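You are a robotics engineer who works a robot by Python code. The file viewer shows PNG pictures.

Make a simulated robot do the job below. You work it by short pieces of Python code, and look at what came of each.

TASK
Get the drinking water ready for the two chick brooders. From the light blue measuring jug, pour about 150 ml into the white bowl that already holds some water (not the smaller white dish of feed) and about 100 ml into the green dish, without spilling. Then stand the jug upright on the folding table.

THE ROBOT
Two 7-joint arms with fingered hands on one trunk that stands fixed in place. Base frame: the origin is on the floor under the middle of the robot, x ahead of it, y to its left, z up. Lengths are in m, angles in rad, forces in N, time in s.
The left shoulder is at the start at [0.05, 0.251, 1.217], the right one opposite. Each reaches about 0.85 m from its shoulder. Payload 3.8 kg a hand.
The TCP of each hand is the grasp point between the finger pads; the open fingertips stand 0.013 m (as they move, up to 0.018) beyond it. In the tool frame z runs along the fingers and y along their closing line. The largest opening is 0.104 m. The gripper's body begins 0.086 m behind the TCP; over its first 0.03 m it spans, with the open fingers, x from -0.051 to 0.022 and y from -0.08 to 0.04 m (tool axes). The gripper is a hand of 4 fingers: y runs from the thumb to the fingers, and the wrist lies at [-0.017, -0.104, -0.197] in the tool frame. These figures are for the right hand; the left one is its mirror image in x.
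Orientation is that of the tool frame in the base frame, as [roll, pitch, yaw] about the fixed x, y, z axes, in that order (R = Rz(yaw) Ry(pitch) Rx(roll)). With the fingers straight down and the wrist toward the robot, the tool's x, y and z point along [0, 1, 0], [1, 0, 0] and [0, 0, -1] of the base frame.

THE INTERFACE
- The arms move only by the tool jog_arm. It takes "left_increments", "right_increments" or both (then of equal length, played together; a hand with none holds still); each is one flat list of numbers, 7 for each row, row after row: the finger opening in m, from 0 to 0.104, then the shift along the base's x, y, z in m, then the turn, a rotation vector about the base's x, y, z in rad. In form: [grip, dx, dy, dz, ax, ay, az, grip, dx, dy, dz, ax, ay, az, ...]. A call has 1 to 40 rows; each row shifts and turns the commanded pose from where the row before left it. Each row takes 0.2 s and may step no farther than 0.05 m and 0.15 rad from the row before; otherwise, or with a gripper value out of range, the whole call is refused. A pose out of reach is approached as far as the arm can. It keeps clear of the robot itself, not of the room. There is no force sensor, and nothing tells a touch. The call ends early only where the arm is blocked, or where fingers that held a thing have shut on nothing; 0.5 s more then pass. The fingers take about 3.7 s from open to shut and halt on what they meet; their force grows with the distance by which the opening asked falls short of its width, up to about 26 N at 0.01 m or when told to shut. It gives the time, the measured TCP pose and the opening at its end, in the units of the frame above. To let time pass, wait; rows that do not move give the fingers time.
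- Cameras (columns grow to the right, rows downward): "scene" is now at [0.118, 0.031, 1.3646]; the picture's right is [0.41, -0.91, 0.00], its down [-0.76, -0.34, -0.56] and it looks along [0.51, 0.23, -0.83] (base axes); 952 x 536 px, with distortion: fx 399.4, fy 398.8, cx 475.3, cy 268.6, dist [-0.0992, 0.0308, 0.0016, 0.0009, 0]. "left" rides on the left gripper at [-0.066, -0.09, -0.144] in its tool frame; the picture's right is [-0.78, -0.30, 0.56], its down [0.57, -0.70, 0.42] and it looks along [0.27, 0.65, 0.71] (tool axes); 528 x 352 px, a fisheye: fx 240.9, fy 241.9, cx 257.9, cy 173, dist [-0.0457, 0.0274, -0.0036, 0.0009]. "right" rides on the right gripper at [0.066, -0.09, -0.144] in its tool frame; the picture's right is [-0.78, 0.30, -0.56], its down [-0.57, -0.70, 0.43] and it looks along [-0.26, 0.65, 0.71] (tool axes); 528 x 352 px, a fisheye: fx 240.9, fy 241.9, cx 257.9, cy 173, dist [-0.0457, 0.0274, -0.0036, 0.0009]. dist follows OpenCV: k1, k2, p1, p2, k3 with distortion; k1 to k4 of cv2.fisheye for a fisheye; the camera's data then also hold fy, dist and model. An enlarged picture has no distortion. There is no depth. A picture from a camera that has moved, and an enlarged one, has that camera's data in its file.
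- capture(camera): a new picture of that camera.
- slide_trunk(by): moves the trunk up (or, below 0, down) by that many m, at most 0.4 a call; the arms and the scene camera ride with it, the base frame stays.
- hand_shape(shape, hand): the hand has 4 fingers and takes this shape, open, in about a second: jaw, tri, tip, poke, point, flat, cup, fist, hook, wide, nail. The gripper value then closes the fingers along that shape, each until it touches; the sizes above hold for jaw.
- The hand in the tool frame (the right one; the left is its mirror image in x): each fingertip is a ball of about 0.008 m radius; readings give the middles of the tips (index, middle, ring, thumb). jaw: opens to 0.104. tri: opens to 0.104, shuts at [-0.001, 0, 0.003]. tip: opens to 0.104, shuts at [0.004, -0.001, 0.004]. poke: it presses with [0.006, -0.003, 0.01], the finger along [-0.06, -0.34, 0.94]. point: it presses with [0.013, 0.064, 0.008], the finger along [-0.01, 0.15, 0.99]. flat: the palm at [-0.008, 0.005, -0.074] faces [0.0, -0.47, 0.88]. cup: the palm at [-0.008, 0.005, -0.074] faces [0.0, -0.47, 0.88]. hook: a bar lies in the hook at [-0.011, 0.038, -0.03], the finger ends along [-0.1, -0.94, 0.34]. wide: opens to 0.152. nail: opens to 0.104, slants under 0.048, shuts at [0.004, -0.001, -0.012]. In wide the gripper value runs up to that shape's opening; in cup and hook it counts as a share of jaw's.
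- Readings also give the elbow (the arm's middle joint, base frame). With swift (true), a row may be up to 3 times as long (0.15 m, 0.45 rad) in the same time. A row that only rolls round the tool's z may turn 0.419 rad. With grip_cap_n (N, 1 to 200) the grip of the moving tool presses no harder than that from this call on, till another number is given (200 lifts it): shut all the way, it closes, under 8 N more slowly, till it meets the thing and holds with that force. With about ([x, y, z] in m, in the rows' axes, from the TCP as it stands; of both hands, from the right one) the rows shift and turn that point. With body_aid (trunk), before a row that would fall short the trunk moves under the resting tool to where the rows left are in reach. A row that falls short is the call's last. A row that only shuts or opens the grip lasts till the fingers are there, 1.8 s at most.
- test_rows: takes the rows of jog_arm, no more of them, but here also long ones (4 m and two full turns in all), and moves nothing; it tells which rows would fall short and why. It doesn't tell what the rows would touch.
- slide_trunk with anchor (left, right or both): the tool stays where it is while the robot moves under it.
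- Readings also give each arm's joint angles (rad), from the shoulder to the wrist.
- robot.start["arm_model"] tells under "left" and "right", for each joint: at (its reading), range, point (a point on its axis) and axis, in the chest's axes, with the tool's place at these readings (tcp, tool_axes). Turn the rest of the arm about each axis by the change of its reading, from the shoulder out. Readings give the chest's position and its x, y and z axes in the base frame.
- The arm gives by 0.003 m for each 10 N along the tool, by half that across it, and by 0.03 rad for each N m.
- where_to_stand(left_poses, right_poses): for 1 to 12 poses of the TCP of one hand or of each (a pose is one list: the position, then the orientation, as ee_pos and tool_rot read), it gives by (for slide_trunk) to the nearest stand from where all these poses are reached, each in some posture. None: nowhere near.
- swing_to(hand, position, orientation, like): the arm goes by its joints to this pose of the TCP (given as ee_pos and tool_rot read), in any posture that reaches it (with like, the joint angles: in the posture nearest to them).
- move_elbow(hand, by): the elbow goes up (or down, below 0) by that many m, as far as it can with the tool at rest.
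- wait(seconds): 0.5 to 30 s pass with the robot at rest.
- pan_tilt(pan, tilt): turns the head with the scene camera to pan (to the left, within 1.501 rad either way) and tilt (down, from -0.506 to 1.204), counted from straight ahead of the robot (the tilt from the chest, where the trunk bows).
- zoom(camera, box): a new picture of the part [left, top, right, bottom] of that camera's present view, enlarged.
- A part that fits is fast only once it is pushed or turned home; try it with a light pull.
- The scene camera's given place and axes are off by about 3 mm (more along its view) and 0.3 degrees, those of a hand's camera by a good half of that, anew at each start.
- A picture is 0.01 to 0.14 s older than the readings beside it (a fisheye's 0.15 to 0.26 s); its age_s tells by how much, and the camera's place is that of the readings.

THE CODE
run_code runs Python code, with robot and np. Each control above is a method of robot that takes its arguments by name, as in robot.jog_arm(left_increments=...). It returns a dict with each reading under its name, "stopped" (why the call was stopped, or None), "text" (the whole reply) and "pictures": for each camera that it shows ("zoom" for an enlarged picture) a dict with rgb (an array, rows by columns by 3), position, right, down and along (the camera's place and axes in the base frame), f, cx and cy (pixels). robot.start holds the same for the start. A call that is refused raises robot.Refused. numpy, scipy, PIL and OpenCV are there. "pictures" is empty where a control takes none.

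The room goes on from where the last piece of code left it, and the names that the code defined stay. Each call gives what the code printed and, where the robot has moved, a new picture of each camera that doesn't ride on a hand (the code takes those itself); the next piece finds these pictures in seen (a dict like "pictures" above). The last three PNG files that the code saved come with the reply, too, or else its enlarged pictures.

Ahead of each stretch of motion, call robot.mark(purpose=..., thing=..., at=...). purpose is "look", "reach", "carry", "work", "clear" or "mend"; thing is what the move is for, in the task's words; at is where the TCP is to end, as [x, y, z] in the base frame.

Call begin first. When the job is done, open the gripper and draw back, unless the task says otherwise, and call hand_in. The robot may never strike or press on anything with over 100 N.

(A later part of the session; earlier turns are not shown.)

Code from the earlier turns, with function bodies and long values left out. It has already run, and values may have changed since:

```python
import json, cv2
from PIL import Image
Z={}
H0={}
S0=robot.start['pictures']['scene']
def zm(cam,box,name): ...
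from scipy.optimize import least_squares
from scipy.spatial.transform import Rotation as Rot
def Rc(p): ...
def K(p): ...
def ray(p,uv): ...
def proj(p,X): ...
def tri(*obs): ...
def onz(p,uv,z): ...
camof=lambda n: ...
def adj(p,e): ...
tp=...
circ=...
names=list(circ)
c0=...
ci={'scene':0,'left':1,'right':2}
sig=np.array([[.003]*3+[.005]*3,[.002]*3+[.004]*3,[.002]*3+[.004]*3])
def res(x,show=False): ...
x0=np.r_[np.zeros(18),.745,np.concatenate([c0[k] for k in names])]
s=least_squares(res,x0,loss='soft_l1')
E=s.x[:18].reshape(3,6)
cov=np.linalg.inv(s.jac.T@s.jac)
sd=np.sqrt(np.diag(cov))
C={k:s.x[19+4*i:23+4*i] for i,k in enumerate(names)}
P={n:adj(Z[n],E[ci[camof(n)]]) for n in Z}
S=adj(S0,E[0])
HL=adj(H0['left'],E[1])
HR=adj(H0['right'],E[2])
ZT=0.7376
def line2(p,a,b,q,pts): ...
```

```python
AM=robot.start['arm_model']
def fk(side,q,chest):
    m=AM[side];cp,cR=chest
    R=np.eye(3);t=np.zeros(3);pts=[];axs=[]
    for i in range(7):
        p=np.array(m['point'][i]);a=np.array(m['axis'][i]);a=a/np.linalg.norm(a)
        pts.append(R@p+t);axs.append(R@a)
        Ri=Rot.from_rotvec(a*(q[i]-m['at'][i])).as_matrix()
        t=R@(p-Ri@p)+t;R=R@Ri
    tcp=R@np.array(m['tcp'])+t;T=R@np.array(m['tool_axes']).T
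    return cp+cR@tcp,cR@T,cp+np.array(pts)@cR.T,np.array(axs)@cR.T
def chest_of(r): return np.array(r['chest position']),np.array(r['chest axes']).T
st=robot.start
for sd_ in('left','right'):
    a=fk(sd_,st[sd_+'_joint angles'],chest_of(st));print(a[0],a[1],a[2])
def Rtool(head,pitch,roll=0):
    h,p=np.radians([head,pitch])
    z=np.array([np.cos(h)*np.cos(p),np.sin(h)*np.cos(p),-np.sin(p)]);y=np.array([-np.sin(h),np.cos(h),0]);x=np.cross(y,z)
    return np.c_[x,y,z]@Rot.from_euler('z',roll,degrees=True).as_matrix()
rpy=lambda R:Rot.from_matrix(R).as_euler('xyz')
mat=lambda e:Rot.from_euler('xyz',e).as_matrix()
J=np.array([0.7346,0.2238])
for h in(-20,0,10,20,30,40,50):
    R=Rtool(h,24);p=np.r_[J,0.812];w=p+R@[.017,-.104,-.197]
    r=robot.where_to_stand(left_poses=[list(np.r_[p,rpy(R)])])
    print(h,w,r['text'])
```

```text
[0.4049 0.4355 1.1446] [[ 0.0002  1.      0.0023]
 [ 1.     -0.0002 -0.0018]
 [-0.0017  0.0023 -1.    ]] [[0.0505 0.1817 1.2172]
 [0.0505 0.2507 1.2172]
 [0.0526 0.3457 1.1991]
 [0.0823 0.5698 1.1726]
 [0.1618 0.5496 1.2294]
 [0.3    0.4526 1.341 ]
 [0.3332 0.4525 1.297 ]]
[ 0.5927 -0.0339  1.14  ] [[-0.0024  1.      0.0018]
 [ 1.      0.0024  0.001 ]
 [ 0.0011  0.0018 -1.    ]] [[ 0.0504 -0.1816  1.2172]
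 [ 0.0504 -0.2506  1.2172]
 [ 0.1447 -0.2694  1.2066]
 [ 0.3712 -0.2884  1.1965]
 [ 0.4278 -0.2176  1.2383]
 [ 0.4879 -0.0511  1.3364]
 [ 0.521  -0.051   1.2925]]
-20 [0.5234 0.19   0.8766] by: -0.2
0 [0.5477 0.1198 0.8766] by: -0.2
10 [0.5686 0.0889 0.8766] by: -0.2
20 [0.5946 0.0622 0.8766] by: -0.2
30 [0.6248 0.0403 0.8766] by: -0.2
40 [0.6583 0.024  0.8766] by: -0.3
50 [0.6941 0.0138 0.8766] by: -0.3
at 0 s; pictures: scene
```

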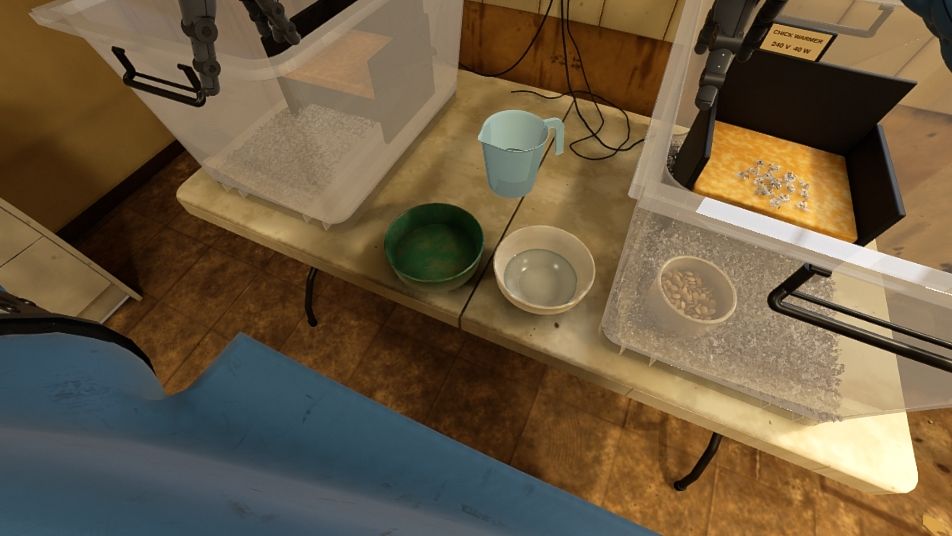

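```python
import time
R=Rtool(-30,20)
t0=time.time()
for z in (0.88,1.05,1.25):
    out=[]
    for x in np.arange(0.54,0.82,0.02):
        w=np.array([x,0.25,z]);p=w-R@[.017,-.104,-.197]
        r=robot.where_to_stand(left_poses=[list(np.r_[p,rpy(R)])]);out.append((round(x,2),r.get('by')))
    print(z,out)
print(time.time()-t0)
```

```text
0.88 [(np.float64(0.54), -0.2), (np.float64(0.56), -0.2), (np.float64(0.58), -0.2), (np.float64(0.6), -0.2), (np.float64(0.62), -0.3), (np.float64(0.64), -0.3), (np.float64(0.66), -0.3), (np.float64(0.68), -0.3), (np.float64(0.7), -0.3), (np.float64(0.72), -0.3), (np.float64(0.74), -0.3), (np.float64(0.76), None), (np.float64(0.78), None), (np.float64(0.8), None)]
1.05 [(np.float64(0.54), -0.1), (np.float64(0.56), -0.1), (np.float64(0.58), -0.2), (np.float64(0.6), -0.2), (np.float64(0.62), -0.3), (np.float64(0.64), -0.3), (np.float64(0.66), -0.3), (np.float64(0.68), -0.3), (np.float64(0.7), -0.3), (np.float64(0.72), -0.3), (np.float64(0.74), None), (np.float64(0.76), None), (np.float64(0.78), None), (np.float64(0.8), None)]
1.25 [(np.float64(0.54), 0.0), (np.float64(0.56), -0.1), (np.float64(0.58), -0.1), (np.float64(0.6), -0.1), (np.float64(0.62), -0.1), (np.float64(0.64), -0.1), (np.float64(0.66), None), (np.float64(0.68), None), (np.float64(0.7), None), (np.float64(0.72), None), (np.float64(0.74), None), (np.float64(0.76), None), (np.float64(0.78), None), (np.float64(0.8), None)]
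2.2905919551849365
at 0 s; pictures: scene
```

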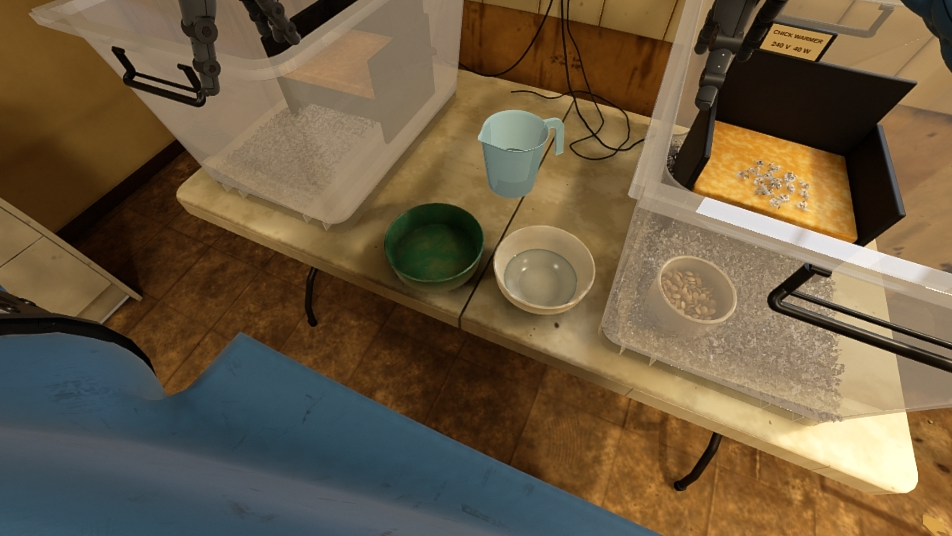

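```python
def rows_between(p0,R0,p1,R1,g,n):
    rv=Rot.from_matrix(R1@R0.T).as_rotvec()
    return [[g,*((np.array(p1)-p0)/n),*(rv/n)] for i in range(n)]
flat=lambda rows:[float(v) for r in rows for v in r]
p0=np.array(st['left_ee_pos']);R0=mat(st['left_tool_rot'])
for h,pt in((-30,20),(0,24),(15,24),(25,24)):
    R=Rtool(h,pt)
    rows=rows_between(p0,R0,[.55,.3,1.12],R,.1,12)+rows_between([.55,.3,1.12],R,[.65,.2,.88],R,.1,8)+rows_between([.65,.2,.88],R,np.r_[J,.812],R,.1,10)
    r=robot.test_rows(left_increments=flat(rows));print(h,r['text']);print(r.keys())
```

```text
-30 every row is in reach
left fingertips at the last pose, as now bent (base frame): [[0.771, 0.271, 0.824], [0.765, 0.275, 0.802], [0.755, 0.281, 0.781], [0.706, 0.171, 0.814]]
dict_keys(['stopped', 'text', 'every row is in reach', 'left fingertips at the last pose, as now bent (base frame)', 'pictures'])
0 left hand would fall short: row 30 (row 30: joint 7 at its end (1 is at the shoulder); short by 0.006 m and 0.0 rad; another posture of the arm reaches the last pose; with body_aid the robot looks for a place from which the rows are in reach)
left fingertips at the last pose, as now bent (base frame): [[0.743, 0.282, 0.824], [0.734, 0.283, 0.802], [0.721, 0.283, 0.782], [0.737, 0.163, 0.814]]
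dict_keys(['stopped', 'text', 'left hand would fall short', 'left fingertips at the last pose, as now bent (base frame)', 'pictures'])
15 left hand would fall short: row 26, 27, 28, 29, 30 (row 26: joint 7 at its end (1 is at the shoulder); short by 0.007 m and 0.0 rad; the last pose is in reach with the trunk moved by -0.15 m; with body_aid the robot looks for a place from which the rows are in reach)
left fingertips at the last pose, as now bent (base frame): [[0.727, 0.282, 0.824], [0.719, 0.281, 0.802], [0.706, 0.277, 0.782], [0.752, 0.166, 0.813]]
dict_keys(['stopped', 'text', 'left hand would fall short', 'left fingertips at the last pose, as now bent (base frame)', 'pictures'])
25 left hand would fall short: row 23, 24, 25, 26, 27, 28, 29, 30 (row 23: the arm would meet the robot's body; short by 0.012 m and 0.0 rad; the last pose is in reach with the trunk moved by -0.2 m; with body_aid the robot looks for a place from which the rows are in reach)
left fingertips at the last pose, as now bent (base frame): [[0.717, 0.28, 0.824], [0.709, 0.277, 0.802], [0.697, 0.272, 0.782], [0.762, 0.169, 0.814]]
dict_keys(['stopped', 'text', 'left hand would fall short', 'left fingertips at the last pose, as now bent (base frame)', 'pictures'])
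at 0 s; pictures: scene
```

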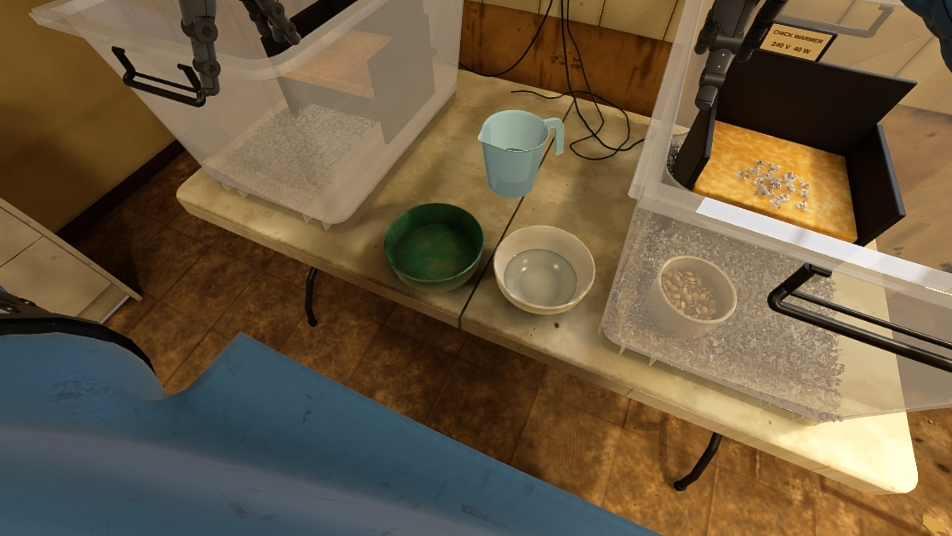

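```python
rng_=np.array(AM['left']['range'])
def swivel(pts):
    s,e,w=pts[1],pts[3],pts[5];a=(w-s)/np.linalg.norm(w-s)
    d=np.array([0,0,-1.]);d-=a*(a@d);d/=np.linalg.norm(d);o=np.cross(a,d)
    v=e-s;return np.arctan2(v@o,v@d)
def ik(p,R,sw,q0,chest,side='left'):
    def f(q):
        a=fk(side,q,chest)
        return np.r_[(a[0]-p)*5,Rot.from_matrix(a[1]@R.T).as_rotvec(),0.2*((swivel(a[2])-sw+np.pi)%(2*np.pi)-np.pi)]
    s=least_squares(f,q0,method='lm');q=(s.x+np.pi)%(2*np.pi)-np.pi
    return q,np.linalg.norm(s.fun)
ch0=chest_of(st);q0=np.array(st['left_joint angles']);print(np.degrees(swivel(fk('left',q0,ch0)[2])))
ch1=(ch0[0]+[0.01,0,-.1],ch0[1])
SP=np.radians(136.);LIP=np.array([0.0785,0,0.1425])
def Rjug(az,tilt): return Rot.from_euler('ZY',[az,tilt],degrees=True).as_matrix()
def mkgrasp(h,pt,z):
    Rg=Rtool(h,pt);pg=np.r_[J,z];Rj=Rjug(136,0);pj=np.r_[J,ZT]
    return Rj.T@(pg-pj),Rj.T@Rg
def tool_from_lip(lip,az,tilt,G):
    Rj=Rjug(az,tilt);pj=np.array(lip)-Rj@LIP
    return pj+Rj@G[0],Rj@G[1]
G=mkgrasp(8,24,.812)
def show(name,p,R,ch):
    for sw in(0,25,50,75):
        for qq in ([1,.3,-.3,1,1.,-1,2],[1,.3,-.3,1,-1.,-1,-2],[.5,.8,.3,2,1.,-1,0]):
            q,e=ik(p,R,np.radians(sw),np.array(qq,float),ch)
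            if e<1e-4 and q[3]>0:break
        if q[5]>0:q[4]+=np.pi;q[5]*=-1;q[6]+=np.pi;q=(q+np.pi)%(2*np.pi)-np.pi
        a=fk('left',q,ch);print(name,sw,np.round(q,2),round(e,3),'elbow',np.round(a[2][3],2),'wrist',np.round(a[2][5],2))
show('grasp',np.r_[J,.812],Rtool(8,24),ch1)
for az in(-20,0,25):
  for t in(0,72): show(f'white az{az} t{t}',*tool_from_lip([.48,.08,.885+(0.12 if t==0 else 0)],az,t,G),ch1)
for az in(20,50,80):
  for t in(40,78): show(f'green az{az} t{t}',*tool_from_lip([.47,.26,.86+(0.08 if t==40 else 0)],az,t,G),ch1)
```

```text
61.71110614012878
grasp 0 [ 0.75 -0.19 -0.23  0.94 -1.18 -1.18  2.67] 0.0 elbow [0.28 0.18 0.89] wrist [0.56 0.09 0.88]
grasp 25 [ 0.83 -0.02 -0.62  0.94 -0.83 -1.35  2.78] 0.0 elbow [0.3  0.23 0.9 ] wrist [0.56 0.09 0.88]
grasp 50 [ 0.97  0.11 -1.02  0.94 -0.47 -1.47  2.94] 0.0 elbow [0.32 0.26 0.93] wrist [0.56 0.09 0.88]
grasp 75 [ 1.15  0.17 -1.44  0.94 -0.1  -1.53  3.14] 0.0 elbow [0.34 0.28 0.96] wrist [0.56 0.09 0.88]
white az-20 t0 0 [ 0.61  0.05  0.08  1.65  1.52 -2.1   0.26] 0.0 elbow [0.25 0.27 0.85] wrist [0.51 0.29 1.  ]
white az-20 t0 25 [ 0.64  0.36 -0.23  1.65  1.79 -1.77  0.23] 0.0 elbow [0.25 0.36 0.87] wrist [0.51 0.29 1.  ]
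white az-20 t0 50 [ 0.78  0.64 -0.61  1.65  2.08 -1.46  0.12] 0.0 elbow [0.25 0.43 0.93] wrist [0.51 0.29 1.  ]
white az-20 t0 75 [ 1.1   0.83 -1.14  1.65  2.41 -1.2  -0.1 ] 0.0 elbow [0.27 0.47 1.  ] wrist [0.51 0.29 1.  ]
white az-20 t72 0 [ 0.6   0.04  0.06  1.4   1.72 -2.3   1.38] 0.0 elbow [0.25 0.26 0.85] wrist [0.54 0.28 0.93]
white az-20 t72 25 [ 0.63  0.3  -0.29  1.4   1.99 -2.02  1.28] 0.0 elbow [0.25 0.34 0.87] wrist [0.54 0.28 0.93]
white az-20 t72 50 [ 0.77  0.54 -0.69  1.4   2.27 -1.77  1.12] 0.0 elbow [0.26 0.4  0.91] wrist [0.54 0.28 0.93]
white az-20 t72 75 [ 1.04  0.7  -1.19  1.4   2.57 -1.58  0.9 ] 0.0 elbow [0.28 0.44 0.97] wrist [0.54 0.28 0.93]
white az0 t0 0 [ 0.42  0.04  0.1   1.97  1.37 -1.85  0.43] 0.0 elbow [0.2  0.27 0.82] wrist [0.43 0.29 1.  ]
white az0 t0 25 [-2.71  2.76  2.98  1.97  1.6  -1.48  0.47] 0.0 elbow [0.19 0.37 0.84] wrist [0.43 0.29 1.  ]
white az0 t0 50 [-2.58  2.43  2.65  1.97  1.84 -1.11  0.41] 0.0 elbow [0.2  0.45 0.91] wrist [0.43 0.29 1.  ]
white az0 t0 75 [ 0.93  0.97 -1.04  1.97  2.19 -0.77  0.21] 0.0 elbow [0.22 0.5  0.99] wrist [0.43 0.29 1.  ]
white az0 t72 0 [ 0.39  0.03  0.1   1.74  1.65 -1.99  1.48] 0.0 elbow [0.19 0.26 0.82] wrist [0.46 0.29 0.93]
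white az0 t72 25 [ 0.4   0.35 -0.21  1.74  1.9  -1.65  1.41] 0.0 elbow [0.18 0.36 0.84] wrist [0.46 0.29 0.93]
white az0 t72 50 [ 0.54  0.65 -0.57  1.74  2.18 -1.35  1.26] 0.0 elbow [0.2  0.43 0.89] wrist [0.46 0.29 0.93]
white az0 t72 75 [ 0.86  0.86 -1.09  1.74  2.54 -1.1   1.  ] 0.0 elbow [0.23 0.48 0.96] wrist [0.46 0.29 0.93]
white az25 t0 0 [ 0.2   0.    0.    2.29  1.01 -1.53  0.66] 0.0 elbow [0.13 0.25 0.8 ] wrist [0.35 0.25 1.  ]
white az25 t0 25 [ 0.24  0.38 -0.21  2.29  1.12 -1.17  0.86] 0.0 elbow [0.14 0.36 0.82] wrist [0.35 0.25 1.  ]
white az25 t0 50 [ 0.4   0.74 -0.51  2.29  1.16 -0.8   1.07] 0.0 elbow [0.16 0.46 0.89] wrist [0.35 0.25 1.  ]
white az25 t0 75 [ 0.82  1.02 -1.05  2.29  1.05 -0.43  1.39] 0.0 elbow [0.2  0.51 0.99] wrist [0.35 0.25 1.  ]
white az25 t72 0 [ 0.13  0.    0.04  2.07  1.42 -1.56  1.58] 0.0 elbow [0.11 0.25 0.8 ] wrist [0.37 0.26 0.93]
white az25 t72 25 [ 0.16  0.36 -0.21  2.07  1.62 -1.18  1.6 ] 0.0 elbow [0.11 0.36 0.82] wrist [0.37 0.26 0.93]
white az25 t72 50 [ 0.31  0.7  -0.53  2.07  1.87 -0.8   1.52] 0.0 elbow [0.14 0.45 0.87] wrist [0.37 0.26 0.93]
white az25 t72 75 [ 0.7   0.95 -1.07  2.07  2.34 -0.46  1.18] 0.0 elbow [0.19 0.5  0.96] wrist [0.37 0.26 0.93]
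green az20 t40 0 [ 0.28  0.13  0.56  1.98  1.6  -2.07  1.07] 0.0 elbow [0.15 0.31 0.81] wrist [0.36 0.45 0.97]
green az20 t40 25 [ 0.12  0.44  0.35  1.98  1.81 -1.69  1.01] 0.0 elbow [0.1  0.4  0.83] wrist [0.36 0.45 0.97]
green az20 t40 50 [ 0.02  0.78  0.15  1.98  2.04 -1.34  0.88] 0.0 elbow [0.08 0.48 0.89] wrist [0.36 0.45 0.97]
green az20 t40 75 [ 0.01  1.14 -0.11  1.98  2.35 -1.03  0.65] 0.0 elbow [0.08 0.54 0.98] wrist [0.36 0.45 0.97]
green az20 t78 0 [ 0.27  0.12  0.55  1.77  1.71 -2.09  1.55] 0.0 elbow [0.15 0.3  0.81] wrist [0.39 0.45 0.9 ]
green az20 t78 25 [ 0.13  0.41  0.29  1.77  1.94 -1.75  1.46] 0.0 elbow [0.1  0.39 0.83] wrist [0.39 0.45 0.9 ]
green az20 t78 50 [ 0.07  0.73  0.03  1.77  2.2  -1.45  1.29] 0.0 elbow [0.09 0.47 0.88] wrist [0.39 0.45 0.9 ]
green az20 t78 75 [ 0.15  1.06 -0.32  1.77  2.53 -1.2   1.04] 0.0 elbow [0.1  0.53 0.95] wrist [0.39 0.45 0.9 ]
green az50 t40 0 [ 0.02 -0.03  0.48  2.35  1.24 -1.6   1.21] 0.0 elbow [0.07 0.25 0.79] wrist [0.28 0.37 0.97]
green az50 t40 25 [-0.13  0.33  0.3   2.35  1.36 -1.2   1.32] 0.0 elbow [0.03 0.36 0.82] wrist [0.28 0.37 0.97]
green az50 t40 50 [-0.23  0.71  0.15  2.35  1.45 -0.79  1.4 ] 0.0 elbow [0.02 0.46 0.88] wrist [0.28 0.37 0.97]
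green az50 t40 75 [-0.27  1.1  -0.02  2.35  1.55 -0.38  1.45] 0.0 elbow [0.04 0.54 0.97] wrist [0.28 0.37 0.97]
green az50 t78 0 [-0.01 -0.05  0.51  2.15  1.47 -1.58  1.6 ] 0.0 elbow [0.06 0.25 0.79] wrist [0.3  0.39 0.9 ]
green az50 t78 25 [-0.15  0.29  0.3   2.15  1.66 -1.18  1.6 ] 0.0 elbow [0.02 0.35 0.81] wrist [0.3  0.39 0.9 ]
green az50 t78 50 [-0.23  0.65  0.1   2.15  1.9  -0.8   1.51] 0.0 elbow [0.01 0.45 0.87] wrist [0.3  0.39 0.9 ]
green az50 t78 75 [-0.22  1.02 -0.14  2.15  2.38 -0.46  1.14] 0.0 elbow [0.04 0.52 0.94] wrist [0.3  0.39 0.9 ]
green az80 t40 0 [-0.17 -0.01  0.04  2.52  0.47 -1.04  1.67] 0.0 elbow [0.01 0.25 0.8 ] wrist [0.26 0.26 0.97]
green az80 t40 25 [-0.15  0.39 -0.13  2.52  0.28 -0.88  2.15] 0.0 elbow [0.02 0.37 0.82] wrist [0.26 0.26 0.97]
green az80 t40 50 [-0.03  0.78 -0.37  2.52  0.   -0.82  2.72] 0.0 elbow [0.06 0.47 0.88] wrist [0.26 0.26 0.97]
green az80 t40 75 [ 0.37  1.11 -0.88  2.52 -0.28 -0.88 -3.  ] 0.0 elbow [0.13 0.53 0.96] wrist [0.26 0.26 0.97]
green az80 t78 0 [-0.26 -0.05  0.16  2.35  0.97 -0.83  1.85] 0.0 elbow [-0.02  0.24  0.8 ] wrist [0.26 0.28 0.9 ]
green az80 t78 25 [-0.28  0.33 -0.04  2.35  0.76 -0.51  2.28] 0.0 elbow [-0.02  0.35  0.82] wrist [0.26 0.28 0.9 ]
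green az80 t78 50 [-0.21  0.72 -0.28  2.35  0.01 -0.34 -3.04] 0.0 elbow [0.02 0.46 0.87] wrist [0.26 0.28 0.9 ]
green az80 t78 75 [ 0.08  1.06 -0.71  2.35 -0.75 -0.51 -2.07] 0.0 elbow [0.08 0.52 0.94] wrist [0.26 0.28 0.9 ]
at 0 s; pictures: none, as the robot has not moved
```

```python
for dz in(-.06,-.1,-.14):
    ch=(ch0[0]+[0.0,0,dz],ch0[1])
    for h in(0,10,18):
        for pt in(20,26):
            o=[]
            for sw in(20,45):
                q,e=ik(np.r_[J,.812],Rtool(h,pt),np.radians(sw),np.array([.83,0,-.6,.94,-.83,-1.35,2.78]),ch);a=fk('left',q,ch)
                o.append(f'q2 {q[1]:.2f} q4 {q[3]:.2f} q7 {q[6]:.2f} e{e:.3f} elb {np.round(a[2][3],2)}')
            print(dz,h,pt,*o,np.round(a[2][5],3))
qr0=np.array(st['right_joint angles']);ar=fk('right',qr0,ch0);print(np.degrees(swivel(ar[2])))
pr0=np.array(st['right_ee_pos']);Rr0=mat(st['right_tool_rot'])
def rcam(p,R):
    c=dict(H0['right']);c['position']=p+R@Rr0.T@(H0['right']['position']-pr0)
    for k in('right','down','along'):c[k]=R@Rr0.T@H0['right'][k]
    return c
for rv in([0,0,0],[.3,0,0],[.3,.3,0],[.2,.4,0],[.35,.3,-.3],[.45,.2,-.5]):
    R=Rot.from_rotvec(rv).as_matrix()@Rr0;w=np.array([.51,-.04,1.39]);p=w-R@[-.017,-.104,-.197]
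    c=rcam(p,R);q,e=ik(p,R,swivel(ar[2]),qr0,ch1,'right')
    print(rv,p,c['position'],'\n',np.round(proj(c,[C['wwat'][:3],C['grim'][:3],C['jrim'][:3],[.5,0,.82],[.49,.37,.79]])).tolist(),q,fk('right',q,ch1)[2][3])
```

```text
-0.06 0 20 q2 -0.03 q4 0.85 q7 2.89 e0.000 elb [0.27 0.23 0.92] q2 0.10 q4 0.85 q7 3.03 e0.000 elb [0.29 0.26 0.94] [0.544 0.119 0.863]
-0.06 0 26 q2 -0.02 q4 0.89 q7 2.73 e0.000 elb [0.28 0.23 0.93] q2 0.11 q4 0.89 q7 2.89 e0.000 elb [0.3  0.26 0.95] [0.551 0.119 0.883]
-0.06 10 20 q2 -0.14 q4 0.52 q7 3.09 e0.000 elb [0.3  0.19 0.96] q2 -0.07 q4 0.52 q7 -3.12 e0.000 elb [0.31 0.21 0.97] [0.565 0.088 0.863]
-0.06 10 26 q2 -0.13 q4 0.59 q7 2.92 e0.000 elb [0.3  0.19 0.96] q2 -0.04 q4 0.59 q7 3.02 e0.000 elb [0.32 0.21 0.98] [0.571 0.089 0.883]
-0.06 18 20 q2 -0.23 q4 0.19 q7 -3.03 e0.054 elb [0.32 0.16 1.01] q2 -0.20 q4 0.19 q7 -2.99 e0.054 elb [0.32 0.16 1.01] [0.574 0.074 0.87 ]
-0.06 18 26 q2 -0.23 q4 0.19 q7 3.14 e0.039 elb [0.33 0.16 1.02] q2 -0.20 q4 0.19 q7 -3.10 e0.039 elb [0.33 0.16 1.02] [0.583 0.074 0.887]
-0.1 0 20 q2 0.00 q4 1.02 q7 2.75 e0.000 elb [0.27 0.24 0.88] q2 0.16 q4 1.02 q7 2.91 e0.000 elb [0.29 0.28 0.91] [0.544 0.119 0.863]
-0.1 0 26 q2 0.00 q4 1.04 q7 2.61 e0.000 elb [0.28 0.24 0.88] q2 0.16 q4 1.04 q7 2.79 e0.000 elb [0.3  0.28 0.91] [0.551 0.119 0.883]
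-0.1 10 20 q2 -0.09 q4 0.77 q7 2.91 e0.000 elb [0.29 0.21 0.91] q2 0.02 q4 0.77 q7 3.03 e0.000 elb [0.31 0.23 0.93] [0.565 0.088 0.863]
-0.1 10 26 q2 -0.09 q4 0.81 q7 2.77 e0.000 elb [0.3  0.21 0.91] q2 0.03 q4 0.81 q7 2.91 e0.000 elb [0.32 0.24 0.93] [0.571 0.089 0.883]
-0.1 18 20 q2 -0.22 q4 0.36 q7 3.12 e0.000 elb [0.32 0.17 0.96] q2 -0.16 q4 0.36 q7 -3.11 e0.000 elb [0.33 0.17 0.97] [0.586 0.066 0.863]
-0.1 18 26 q2 -0.20 q4 0.45 q7 2.96 e0.000 elb [0.32 0.17 0.96] q2 -0.13 q4 0.45 q7 3.04 e0.000 elb [0.33 0.19 0.97] [0.592 0.068 0.883]
-0.14 0 20 q2 0.02 q4 1.14 q7 2.63 e0.000 elb [0.27 0.24 0.84] q2 0.19 q4 1.14 q7 2.82 e0.000 elb [0.3  0.29 0.87] [0.544 0.119 0.863]
-0.14 0 26 q2 0.02 q4 1.15 q7 2.50 e0.000 elb [0.28 0.24 0.85] q2 0.19 q4 1.15 q7 2.70 e0.000 elb [0.3  0.29 0.88] [0.551 0.119 0.883]
-0.14 10 20 q2 -0.07 q4 0.93 q7 2.78 e0.000 elb [0.29 0.21 0.87] q2 0.07 q4 0.93 q7 2.92 e0.000 elb [0.32 0.25 0.89] [0.565 0.088 0.863]
-0.14 10 26 q2 -0.07 q4 0.95 q7 2.66 e0.000 elb [0.3  0.21 0.87] q2 0.08 q4 0.95 q7 2.82 e0.000 elb [0.32 0.25 0.9 ] [0.571 0.089 0.883]
-0.14 18 20 q2 -0.16 q4 0.67 q7 2.92 e0.000 elb [0.31 0.19 0.9 ] q2 -0.05 q4 0.67 q7 3.03 e0.000 elb [0.33 0.21 0.92] [0.586 0.066 0.863]
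-0.14 18 26 q2 -0.15 q4 0.69 q7 2.81 e0.000 elb [0.32 0.19 0.91] q2 -0.05 q4 0.69 q7 2.92 e0.000 elb [0.33 0.21 0.92] [0.592 0.068 0.883]
-62.666507413386604
[0, 0, 0] [ 0.6135 -0.0236  1.1927] [0.5222 0.0431 1.3353] 
 [[93.0, 284.0], [21.0, 229.0], [99.0, 144.0], [125.0, 305.0], [-3.0, 203.0]] [ 1.8799  0.0164 -0.93    1.0521  0.8715 -1.8472  0.7958] [ 0.3707 -0.2323  1.2076]
[0.3, 0, 0] [0.6135 0.034  1.2064] [0.5222 0.0556 1.3623] 
 [[166.0, 325.0], [89.0, 285.0], [152.0, 199.0], [200.0, 341.0], [63.0, 264.0]] [ 1.8802  0.0159 -0.93    1.0514  1.0231 -1.6593  1.0041] [ 0.3707 -0.2322  1.2077]
[0.3, 0.3, 0] [0.5522 0.0377 1.1848] [0.5094 0.0559 1.3608] 
 [[199.0, 258.0], [126.0, 220.0], [192.0, 132.0], [230.0, 274.0], [101.0, 201.0]] [ 1.8804  0.016  -0.9299  1.0515  1.2697 -1.8308  1.0839] [ 0.3706 -0.2322  1.2078]
[0.2, 0.4, 0] [0.5297 0.0183 1.1752] [0.5034 0.0525 1.352 ] 
 [[189.0, 223.0], [118.0, 181.0], [190.0, 95.0], [220.0, 241.0], [94.0, 163.0]] [ 1.8804  0.0161 -0.9298  1.0517  1.3123 -1.9608  1.063 ] [ 0.3706 -0.2322  1.2078]
[0.35, 0.3, -0.3] [0.5638 0.0248 1.1831] [0.5363 0.0522 1.3609] 
 [[201.0, 262.0], [121.0, 246.0], [157.0, 142.0], [235.0, 269.0], [92.0, 236.0]] [ 1.8807  0.0153 -0.9299  1.0502  1.196  -1.9036  1.3463] [ 0.3706 -0.232   1.2079]
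[0.45, 0.2, -0.5] [0.5924 0.0209 1.1914] [0.5582 0.0453 1.3685] 
 [[215.0, 291.0], [135.0, 294.0], [144.0, 186.0], [250.0, 290.0], [105.0, 291.0]] [ 1.8809  0.0148 -0.9299  1.049   1.0851 -1.8713  1.5277] [ 0.3706 -0.2318  1.2079]
at 0 s; pictures: none, as the robot has not moved
```

```python
from scipy.interpolate import CubicSpline, PchipInterpolator
from scipy.spatial.transform import RotationSpline, Slerp
def sd_bins(X):
    X=np.atleast_2d(X);z=np.clip(X[:,2],ZT,1.105);k=(z-ZT)/(1.1-ZT);lipb=np.clip((z-1.03)/.03,0,1)*.018
    xf=.455-.025*k-lipb;out=[]
    for sgn,ye in((1,-.04+.035*k+lipb),(-1,.48-.035*k-lipb)):
        d=np.c_[xf-X[:,0],sgn*(X[:,1]-ye),X[:,2]-1.105];out.append(np.linalg.norm(np.maximum(d,0),axis=1)+np.minimum(d.max(1),0))
    return out
def sd_cyl(X,c,top,r):
    d=np.c_[np.linalg.norm(X[:,:2]-c[:2],axis=1)-r,X[:,2]-top];return np.linalg.norm(np.maximum(d,0),axis=1)+np.minimum(d.max(1),0)
HS=[[x,y,z,.012] for x in(-.013,.011,.038) for y,z in((.084,-.015),(.07,-.05),(.03,-.085),(.02,-.12))]+[[0,-.084,-.015,.01],[0,-.075,-.05,.014],[0,-.06,-.09,.022],[.014,-.02,-.11,.038],[.017,-.05,-.135,.045],[.017,-.104,-.197,.05],[-.066,-.09,-.144,.025]]
HS=np.array(HS)
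def clear(p,R,extra=None):
    A=HS if extra is None else np.r_[HS,extra]
    X=p+A[:,:3]@R.T;r=A[:,3];b=sd_bins(X)
    return np.array([(b[0]-r).min(),(b[1]-r).min(),(sd_cyl(X,C['wrim'],C['wrim'][2],C['wrim'][3])-r).min(),(sd_cyl(X,C['grim'],C['grim'][2],C['grim'][3])-r).min(),(X[:,2]-r).min()-ZT])
def ease(n,a=0.25):
    t=(np.arange(n)+.5)/n;v=np.minimum(1,np.minimum(t,1-t)/a);v=np.sin(v*np.pi/2);return np.r_[0,np.cumsum(v)/v.sum()]
def bez(Pts,u):
    Pts=[np.array(p,float) for p in Pts]
    while len(Pts)>1:Pts=[(1-u)*a+u*b for a,b in zip(Pts,Pts[1:])]
    return Pts[0]
def torows(poses,g):
    gs=np.broadcast_to(g,len(poses)-1)
    rows=[[gg,*(b[0]-a[0]),*Rot.from_matrix(b[1]@a[1].T).as_rotvec()] for a,b,gg in zip(poses,poses[1:],gs)]
    A=np.array(rows);print(len(rows),'rows; max step',np.linalg.norm(A[:,1:4],axis=1).max().round(4),np.linalg.norm(A[:,4:],axis=1).max().round(4))
    return rows
def slerp(Ra,Rb,u): return Rot.from_rotvec(u*Rot.from_matrix(Rb@Ra.T).as_rotvec()).as_matrix()@Ra
Rg=Rtool(6,25);pA=np.array([.60,.225,.995])
U=ease(18)
PL=[(bez([p0,[.42,.30,1.14],[.56,.25,1.06],pA],u),slerp(R0,Rg,u)) for u in U]
Rr1=Rot.from_rotvec([.3,.33,-.15]).as_matrix()@Rr0;pr1=np.array([.50,-.04,1.475])-Rr1@[-.017,-.104,-.197];print(pr1)
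PR=[(bez([pr0,pr0+[0,0,.07],pr1],u),slerp(Rr0,Rr1,u)) for u in U]
for p,R in PL:print(p,p+R@[.017,-.104,-.197],clear(p,R))
rl=torows(PL,.104);rr=torows(PR,.104)
print(robot.test_rows(left_increments=flat(rl),right_increments=flat(rr))['text'])
```

```text
[0.5416 0.0274 1.2661]
[0.4063 0.4363 1.1417] [0.3028 0.4537 1.339 ] [0.3865 0.0394 0.413  0.3565 0.4068]
[0.4068 0.4315 1.1416] [0.3009 0.449  1.3375] [0.382  0.0399 0.4118 0.357  0.4073]
[0.4089 0.4182 1.141 ] [0.296  0.4358 1.3329] [0.3692 0.0407 0.4084 0.3582 0.4051]
[0.4137 0.3988 1.1391] [0.2902 0.4156 1.3245] [0.3496 0.0405 0.4033 0.3593 0.3994]
[0.4218 0.3769 1.1352] [0.286  0.3912 1.312 ] [0.3257 0.038  0.3877 0.3461 0.3913]
[0.4329 0.3555 1.1293] [0.2848 0.3654 1.2964] [0.3002 0.0331 0.3611 0.3319 0.3815]
[0.4459 0.3362 1.1219] [0.2869 0.34   1.2788] [0.275  0.0288 0.335  0.3182 0.3708]
[0.4607 0.3187 1.1132] [0.292  0.3148 1.2596] [0.2502 0.0271 0.31   0.3054 0.3594]
[0.4766 0.303  1.1031] [0.2997 0.2898 1.239 ] [0.2262 0.0297 0.2865 0.2932 0.3475]
[0.4933 0.2889 1.0921] [0.31   0.2652 1.2175] [0.2034 0.037  0.2651 0.2811 0.3354]
[0.5104 0.2764 1.0802] [0.3223 0.2409 1.1955] [0.1824 0.0481 0.2462 0.2688 0.3231]
[0.5274 0.2653 1.0675] [0.3365 0.2171 1.1731] [0.1632 0.0593 0.2301 0.2567 0.311 ]
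[0.5439 0.2555 1.0544] [0.352  0.1939 1.1509] [0.1453 0.0738 0.2164 0.245  0.2991]
[0.5595 0.2468 1.0409] [0.3686 0.1714 1.1292] [0.1154 0.09   0.2043 0.2314 0.2857]
[0.5738 0.2393 1.0272] [0.3858 0.1497 1.1081] [0.0887 0.1008 0.1934 0.2114 0.2657]
[0.5856 0.2331 1.0144] [0.4021 0.1302 1.0893] [0.0687 0.1173 0.1842 0.1923 0.2466]
[0.5939 0.2286 1.004 ] [0.4151 0.115  1.0748] [0.0544 0.1287 0.1776 0.1767 0.231 ]
[0.5985 0.2259 0.9973] [0.4233 0.1054 1.0659] [0.0457 0.1324 0.1736 0.1665 0.2208]
[0.6   0.225 0.995] [0.4262 0.1022 1.0628] [0.0427 0.1337 0.1705 0.163  0.2173]
18 rows; max step 0.0247 0.1318
18 rows; max step 0.0121 0.0319
every row is in reach
left fingertips at the last pose, as now bent (base frame): [[0.601, 0.284, 1.006], [0.593, 0.284, 0.985], [0.579, 0.283, 0.965], [0.607, 0.165, 0.996]]
right fingertips at the last pose, as now bent (base frame): [[0.596, 0.033, 1.247], [0.593, 0.012, 1.24], [0.588, -0.012, 1.238], [0.483, 0.032, 1.286]]
at 0 s; pictures: scene
```

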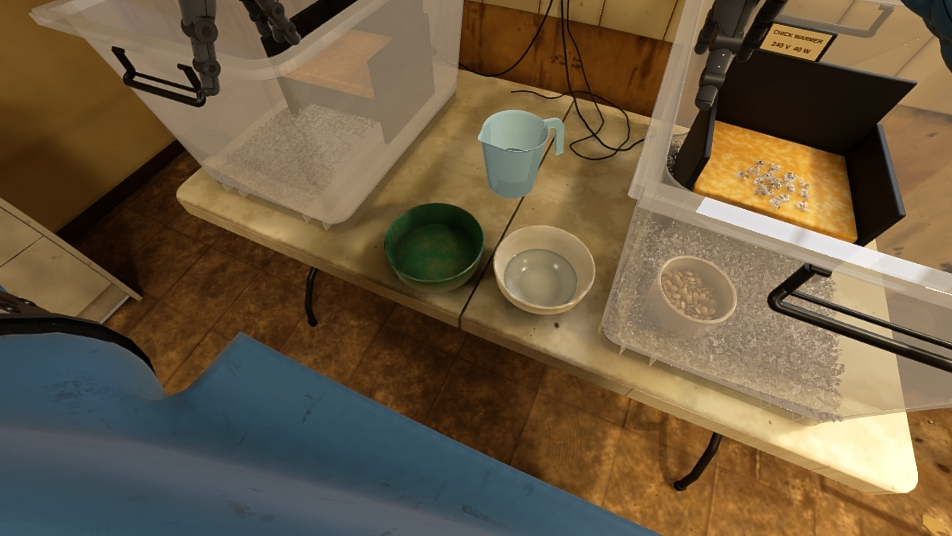

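```python
def zat(cam,X,half,name,base):
    uv=proj(base,X);lo=uv.min(0)-half;hi=uv.max(0)+half
    W,Hh=(952,536) if cam=='scene' else (528,352)
    box=[int(max(0,lo[0])),int(max(0,lo[1])),int(min(W,hi[0]+1)),int(min(Hh,hi[1]+1))]
    p=robot.zoom(camera=cam,box=box)['pictures']['zoom'];Z[name]=p;Image.fromarray(p['rgb']).save(name+'.png');print(name,box,p['f']);return p
def ring(c,n=36):
    t=np.linspace(0,2*np.pi,n,endpoint=False);return np.c_[c[0]+c[3]*np.cos(t),c[1]+c[3]*np.sin(t),np.full(n,c[2])]
zat('left',ring(C['grim']),3,'Lg0',HL)
zat('left',ring(C['wrim']),3,'Lw0',HL);zat('scene',ring(C['wrim']),6,'w0',S);zat('scene',ring(C['grim']),6,'g0',S);
```

```text
Lg0 [355, 148, 441, 235] 909.8
Lw0 [421, 94, 494, 164] 621.6
w0 [487, 219, 601, 316] 2183.7
g0 [378, 196, 491, 289] 2280.2
at 0 s; pictures: Lw0.png, w0.png, g0.png
```

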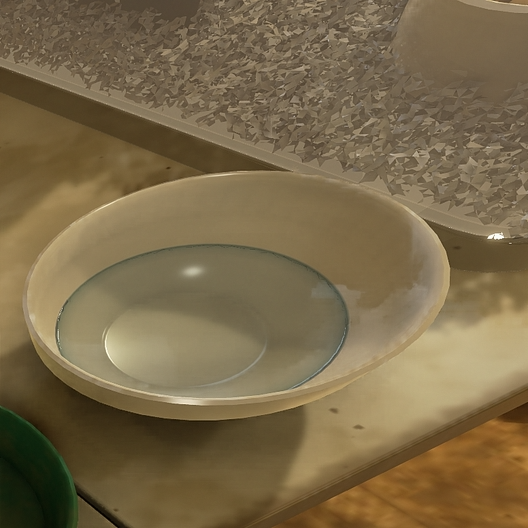

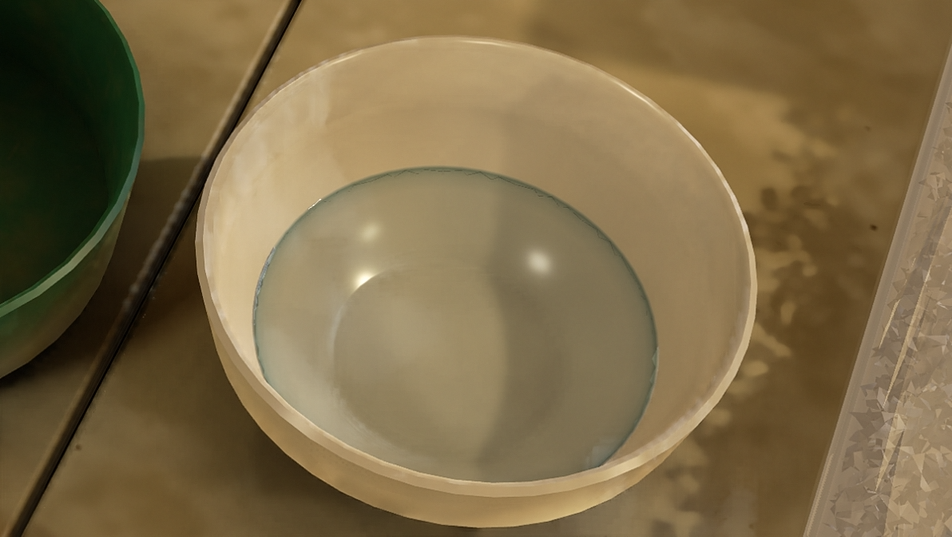

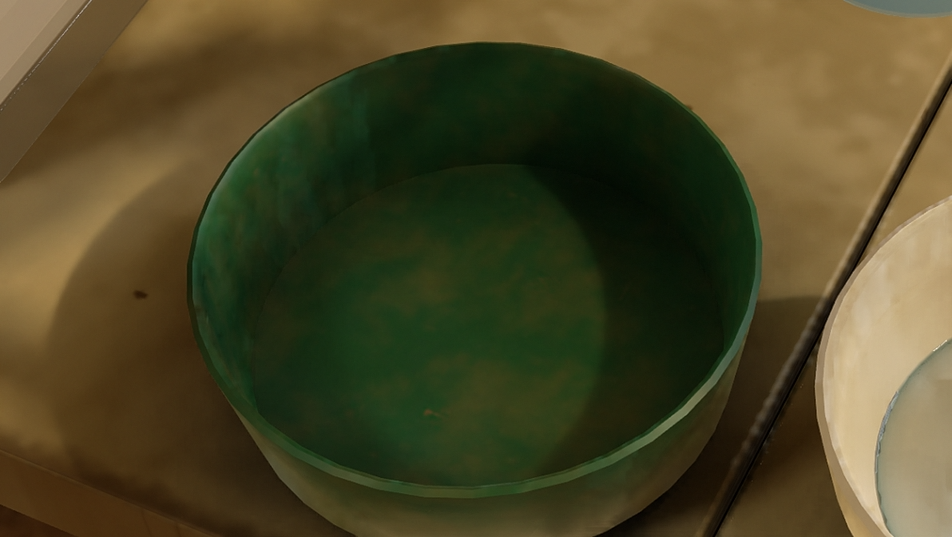

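```python
robot.mark(purpose='reach',thing='light blue measuring jug',at=[0.735,0.224,0.812])
r=robot.hand_shape(shape='wide',hand='left');print(r['text'])
PL[0]=(np.array(r['left_ee_pos']),mat(r['left_tool_rot']))
rl=torows(PL,.152)
r=robot.jog_arm(left_increments=flat(rl),right_increments=flat(rr));print(r['text'])
def caps():
    global H
    H={}
    for c in ['left','right']:
        H[c]=robot.capture(camera=c)['pictures'][c]
        Image.fromarray(H[c]['rgb']).resize((1056,704),Image.LANCZOS).save(c+'.png')
caps()
```

```text
time: 0.9
left_ee_pos: [0.4067, 0.4374, 1.1419]
left_tool_rot: [-3.139, 0.001, 1.571]
left_width: 0.1433
left_shape: wide
left_fingertips: [[-0.0155, 0.0825, -0.0133], [0.011, 0.0829, -0.012], [0.0373, 0.0795, -0.0131], [-0.0002, -0.0838, -0.014]]
left_joint angles: [0.197, 1.382, 0.463, 2.164, 1.395, -1.599, 0.499]
left_elbow: [0.0831, 0.568, 1.174]
right_ee_pos: [0.5964, -0.0337, 1.1373]
right_tool_rot: [-3.139, 0.002, 1.569]
right_width: 0.1039
right_shape: jaw
right_fingertips: [[0.0119, 0.0594, 0.0032], [-0.0113, 0.0602, 0.0043], [-0.0345, 0.0579, 0.0006], [-0.001, -0.0601, 0.0007]]
right_joint angles: [1.538, 0.197, -1.028, 1.494, 0.784, -1.778, 0.998]
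right_elbow: [0.3705, -0.2872, 1.1952]
trunk travel left (down, up): [-0.369, 0.387]
chest position: [0.0343, 0.0017, 1.2179]
chest axes: [[0.9965, -0.0001, -0.0833], [0.0, 1.0, -0.0014], [0.0833, 0.0014, 0.9965]]
head pan, tilt: [0.422, 0.977]
18 rows; max step 0.0247 0.1318
time: 6.2
left_ee_pos: [0.5998, 0.2232, 0.9961]
left_tool_rot: [3.134, 1.129, -3.044]
left_width: 0.1507
left_shape: wide
left_fingertips: [[-0.0146, 0.0831, -0.0155], [0.0112, 0.0844, -0.0132], [0.0375, 0.0827, -0.0165], [0.0009, -0.0829, -0.0139]]
left_joint angles: [0.623, 0.227, -0.737, 1.817, -0.723, -1.815, 2.454]
left_elbow: [0.2341, 0.304, 0.9577]
right_ee_pos: [0.5404, 0.0262, 1.2664]
right_tool_rot: [-2.786, -0.266, 1.375]
right_width: 0.1039
right_shape: jaw
right_fingertips: [[0.0119, 0.0594, 0.0032], [-0.0113, 0.0602, 0.0043], [-0.0346, 0.0605, -0.0001], [-0.001, -0.0601, 0.0007]]
right_joint angles: [1.977, 0.124, -1.197, 1.148, 1.501, -1.735, 1.286]
right_elbow: [0.3521, -0.2629, 1.3299]
left joints allow a turn about the tool's z of: [3.665, -1.396]
right joints allow a turn about the tool's z of: [0.698, -1.92]
trunk travel left (down, up): [-0.369, 0.387]
chest position: [0.0347, 0.0005, 1.2177]
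chest axes: [[0.9965, 0.0, -0.0838], [0.0, 1.0, -0.0003], [0.0838, 0.0003, 0.9965]]
head pan, tilt: [0.422, 0.977]
at 6 s; pictures: scene, left.png, right.png
```

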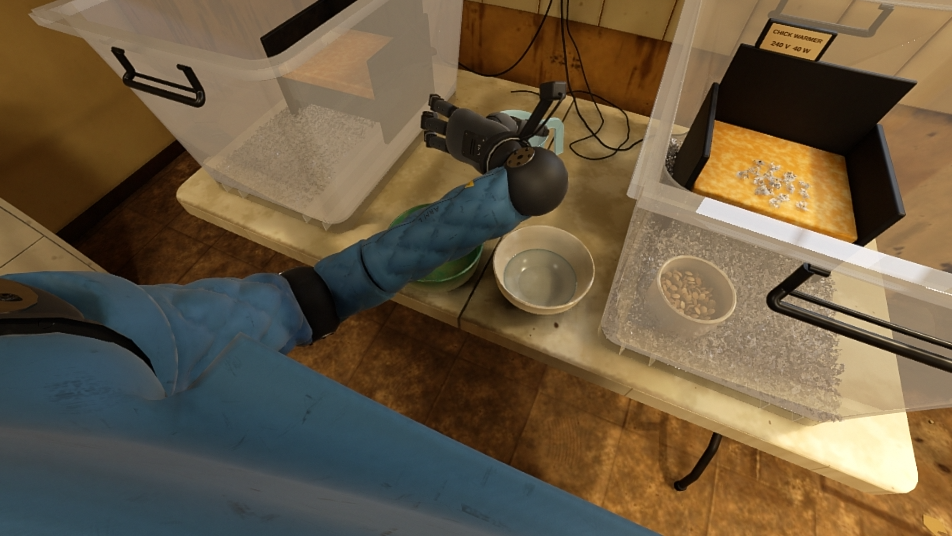

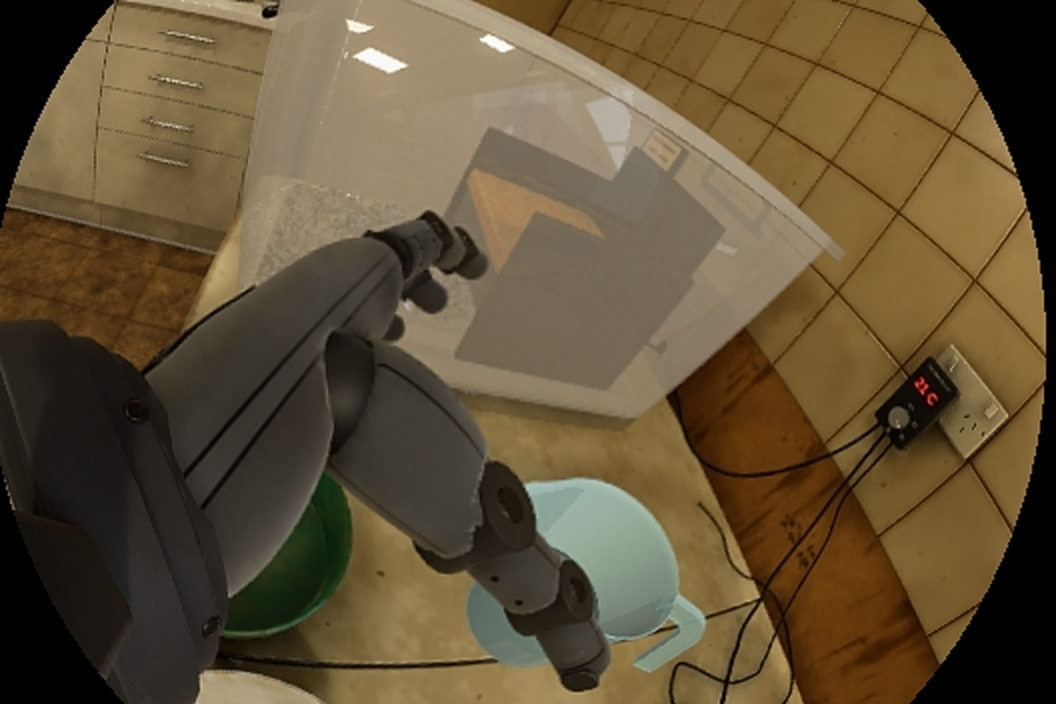

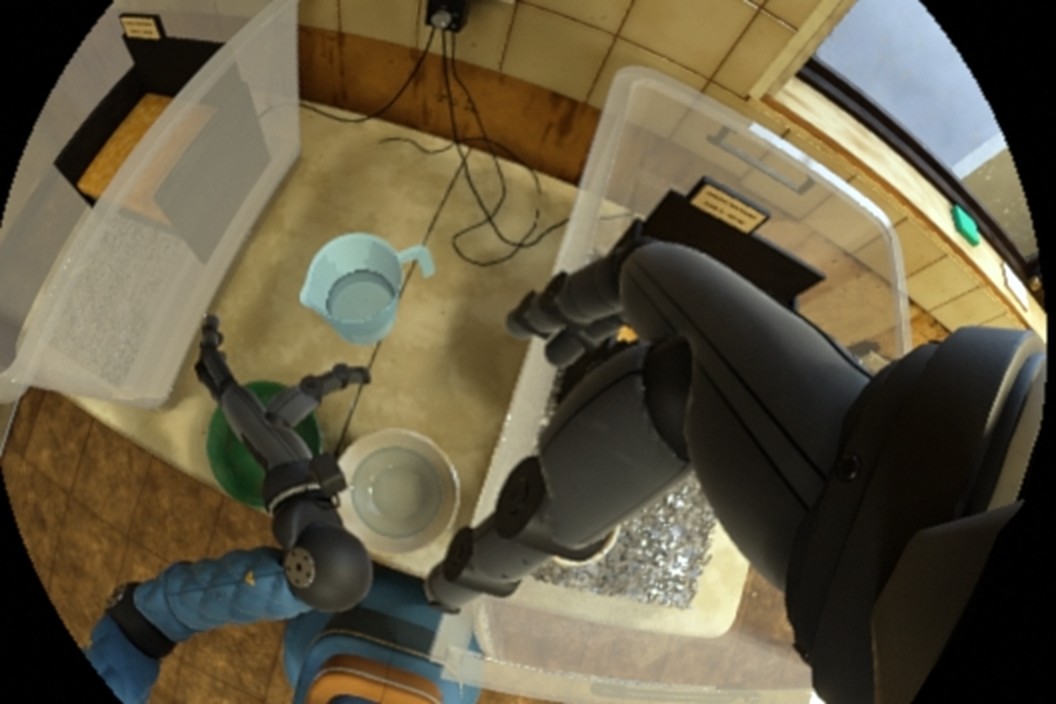

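```python
r1=r;S1=seen['scene'];H1=dict(H)
pl=np.array(r['left_ee_pos']);Rl=mat(r['left_tool_rot'])
a=fk('left',r['left_joint angles'],chest_of(r));print(a[0],a[2],np.degrees(swivel(a[2])))
zr=zat('right',pl+HS[:,:3]@Rl.T,10,'Rhand1',H['right'])
zs=zat('scene',pl+HS[:,:3]@Rl.T,35,'hand1',S1)
def grid_tool(p,pl,Rl,name,xs=-0.012,sc=2):
    im=cv2.resize(p['rgb'],None,fx=sc,fy=sc,interpolation=cv2.INTER_CUBIC);im=(255*(im/255.)**.6).astype(np.uint8)
    for y in np.arange(-.12,.101,.02):
        for z in np.arange(-.2,.041,.02):
            u=(proj(p,pl+Rl@[xs,y,z])[0]+.5)*sc;cv2.circle(im,(int(u[0]),int(u[1])),2,(255,0,0) if abs(y)<1e-6 or abs(z)<1e-6 else (255,255,0),-1)
    t=np.linspace(0,2*np.pi,90);X=pl+np.c_[np.full(90,xs),.057*np.cos(t),.057/.906*np.sin(t)-.012]@Rl.T
    cv2.polylines(im,[((proj(p,X)+.5)*sc).astype(np.int32)],True,(0,255,255),1)
    for f in r['left_fingertips']:
        u=(proj(p,pl+Rl@f)[0]+.5)*sc;cv2.circle(im,(int(u[0]),int(u[1])),4,(0,255,0),1)
    Image.fromarray(im).save(name)
grid_tool(zr,pl,Rl,'Rhand1.png')
zat('right',ring(C['jrim']),16,'Rjug1',H['right']);
```

```text
[0.5962 0.2222 0.9989] [[0.0508 0.1805 1.2172]
 [0.0508 0.2495 1.2173]
 [0.0995 0.2714 1.1366]
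 [0.234  0.3029 0.9557]
 [0.3077 0.239  0.9763]
 [0.4226 0.0992 1.0668]
 [0.4589 0.1363 1.0483]] 31.57052992249441
Rhand1 [93, 150, 192, 294] 652.5
hand1 [396, 60, 580, 219] 1286.4
Rjug1 [138, 100, 219, 178] 1290.9
at 6 s; pictures: hand1.png, Rhand1.png, Rjug1.png
```

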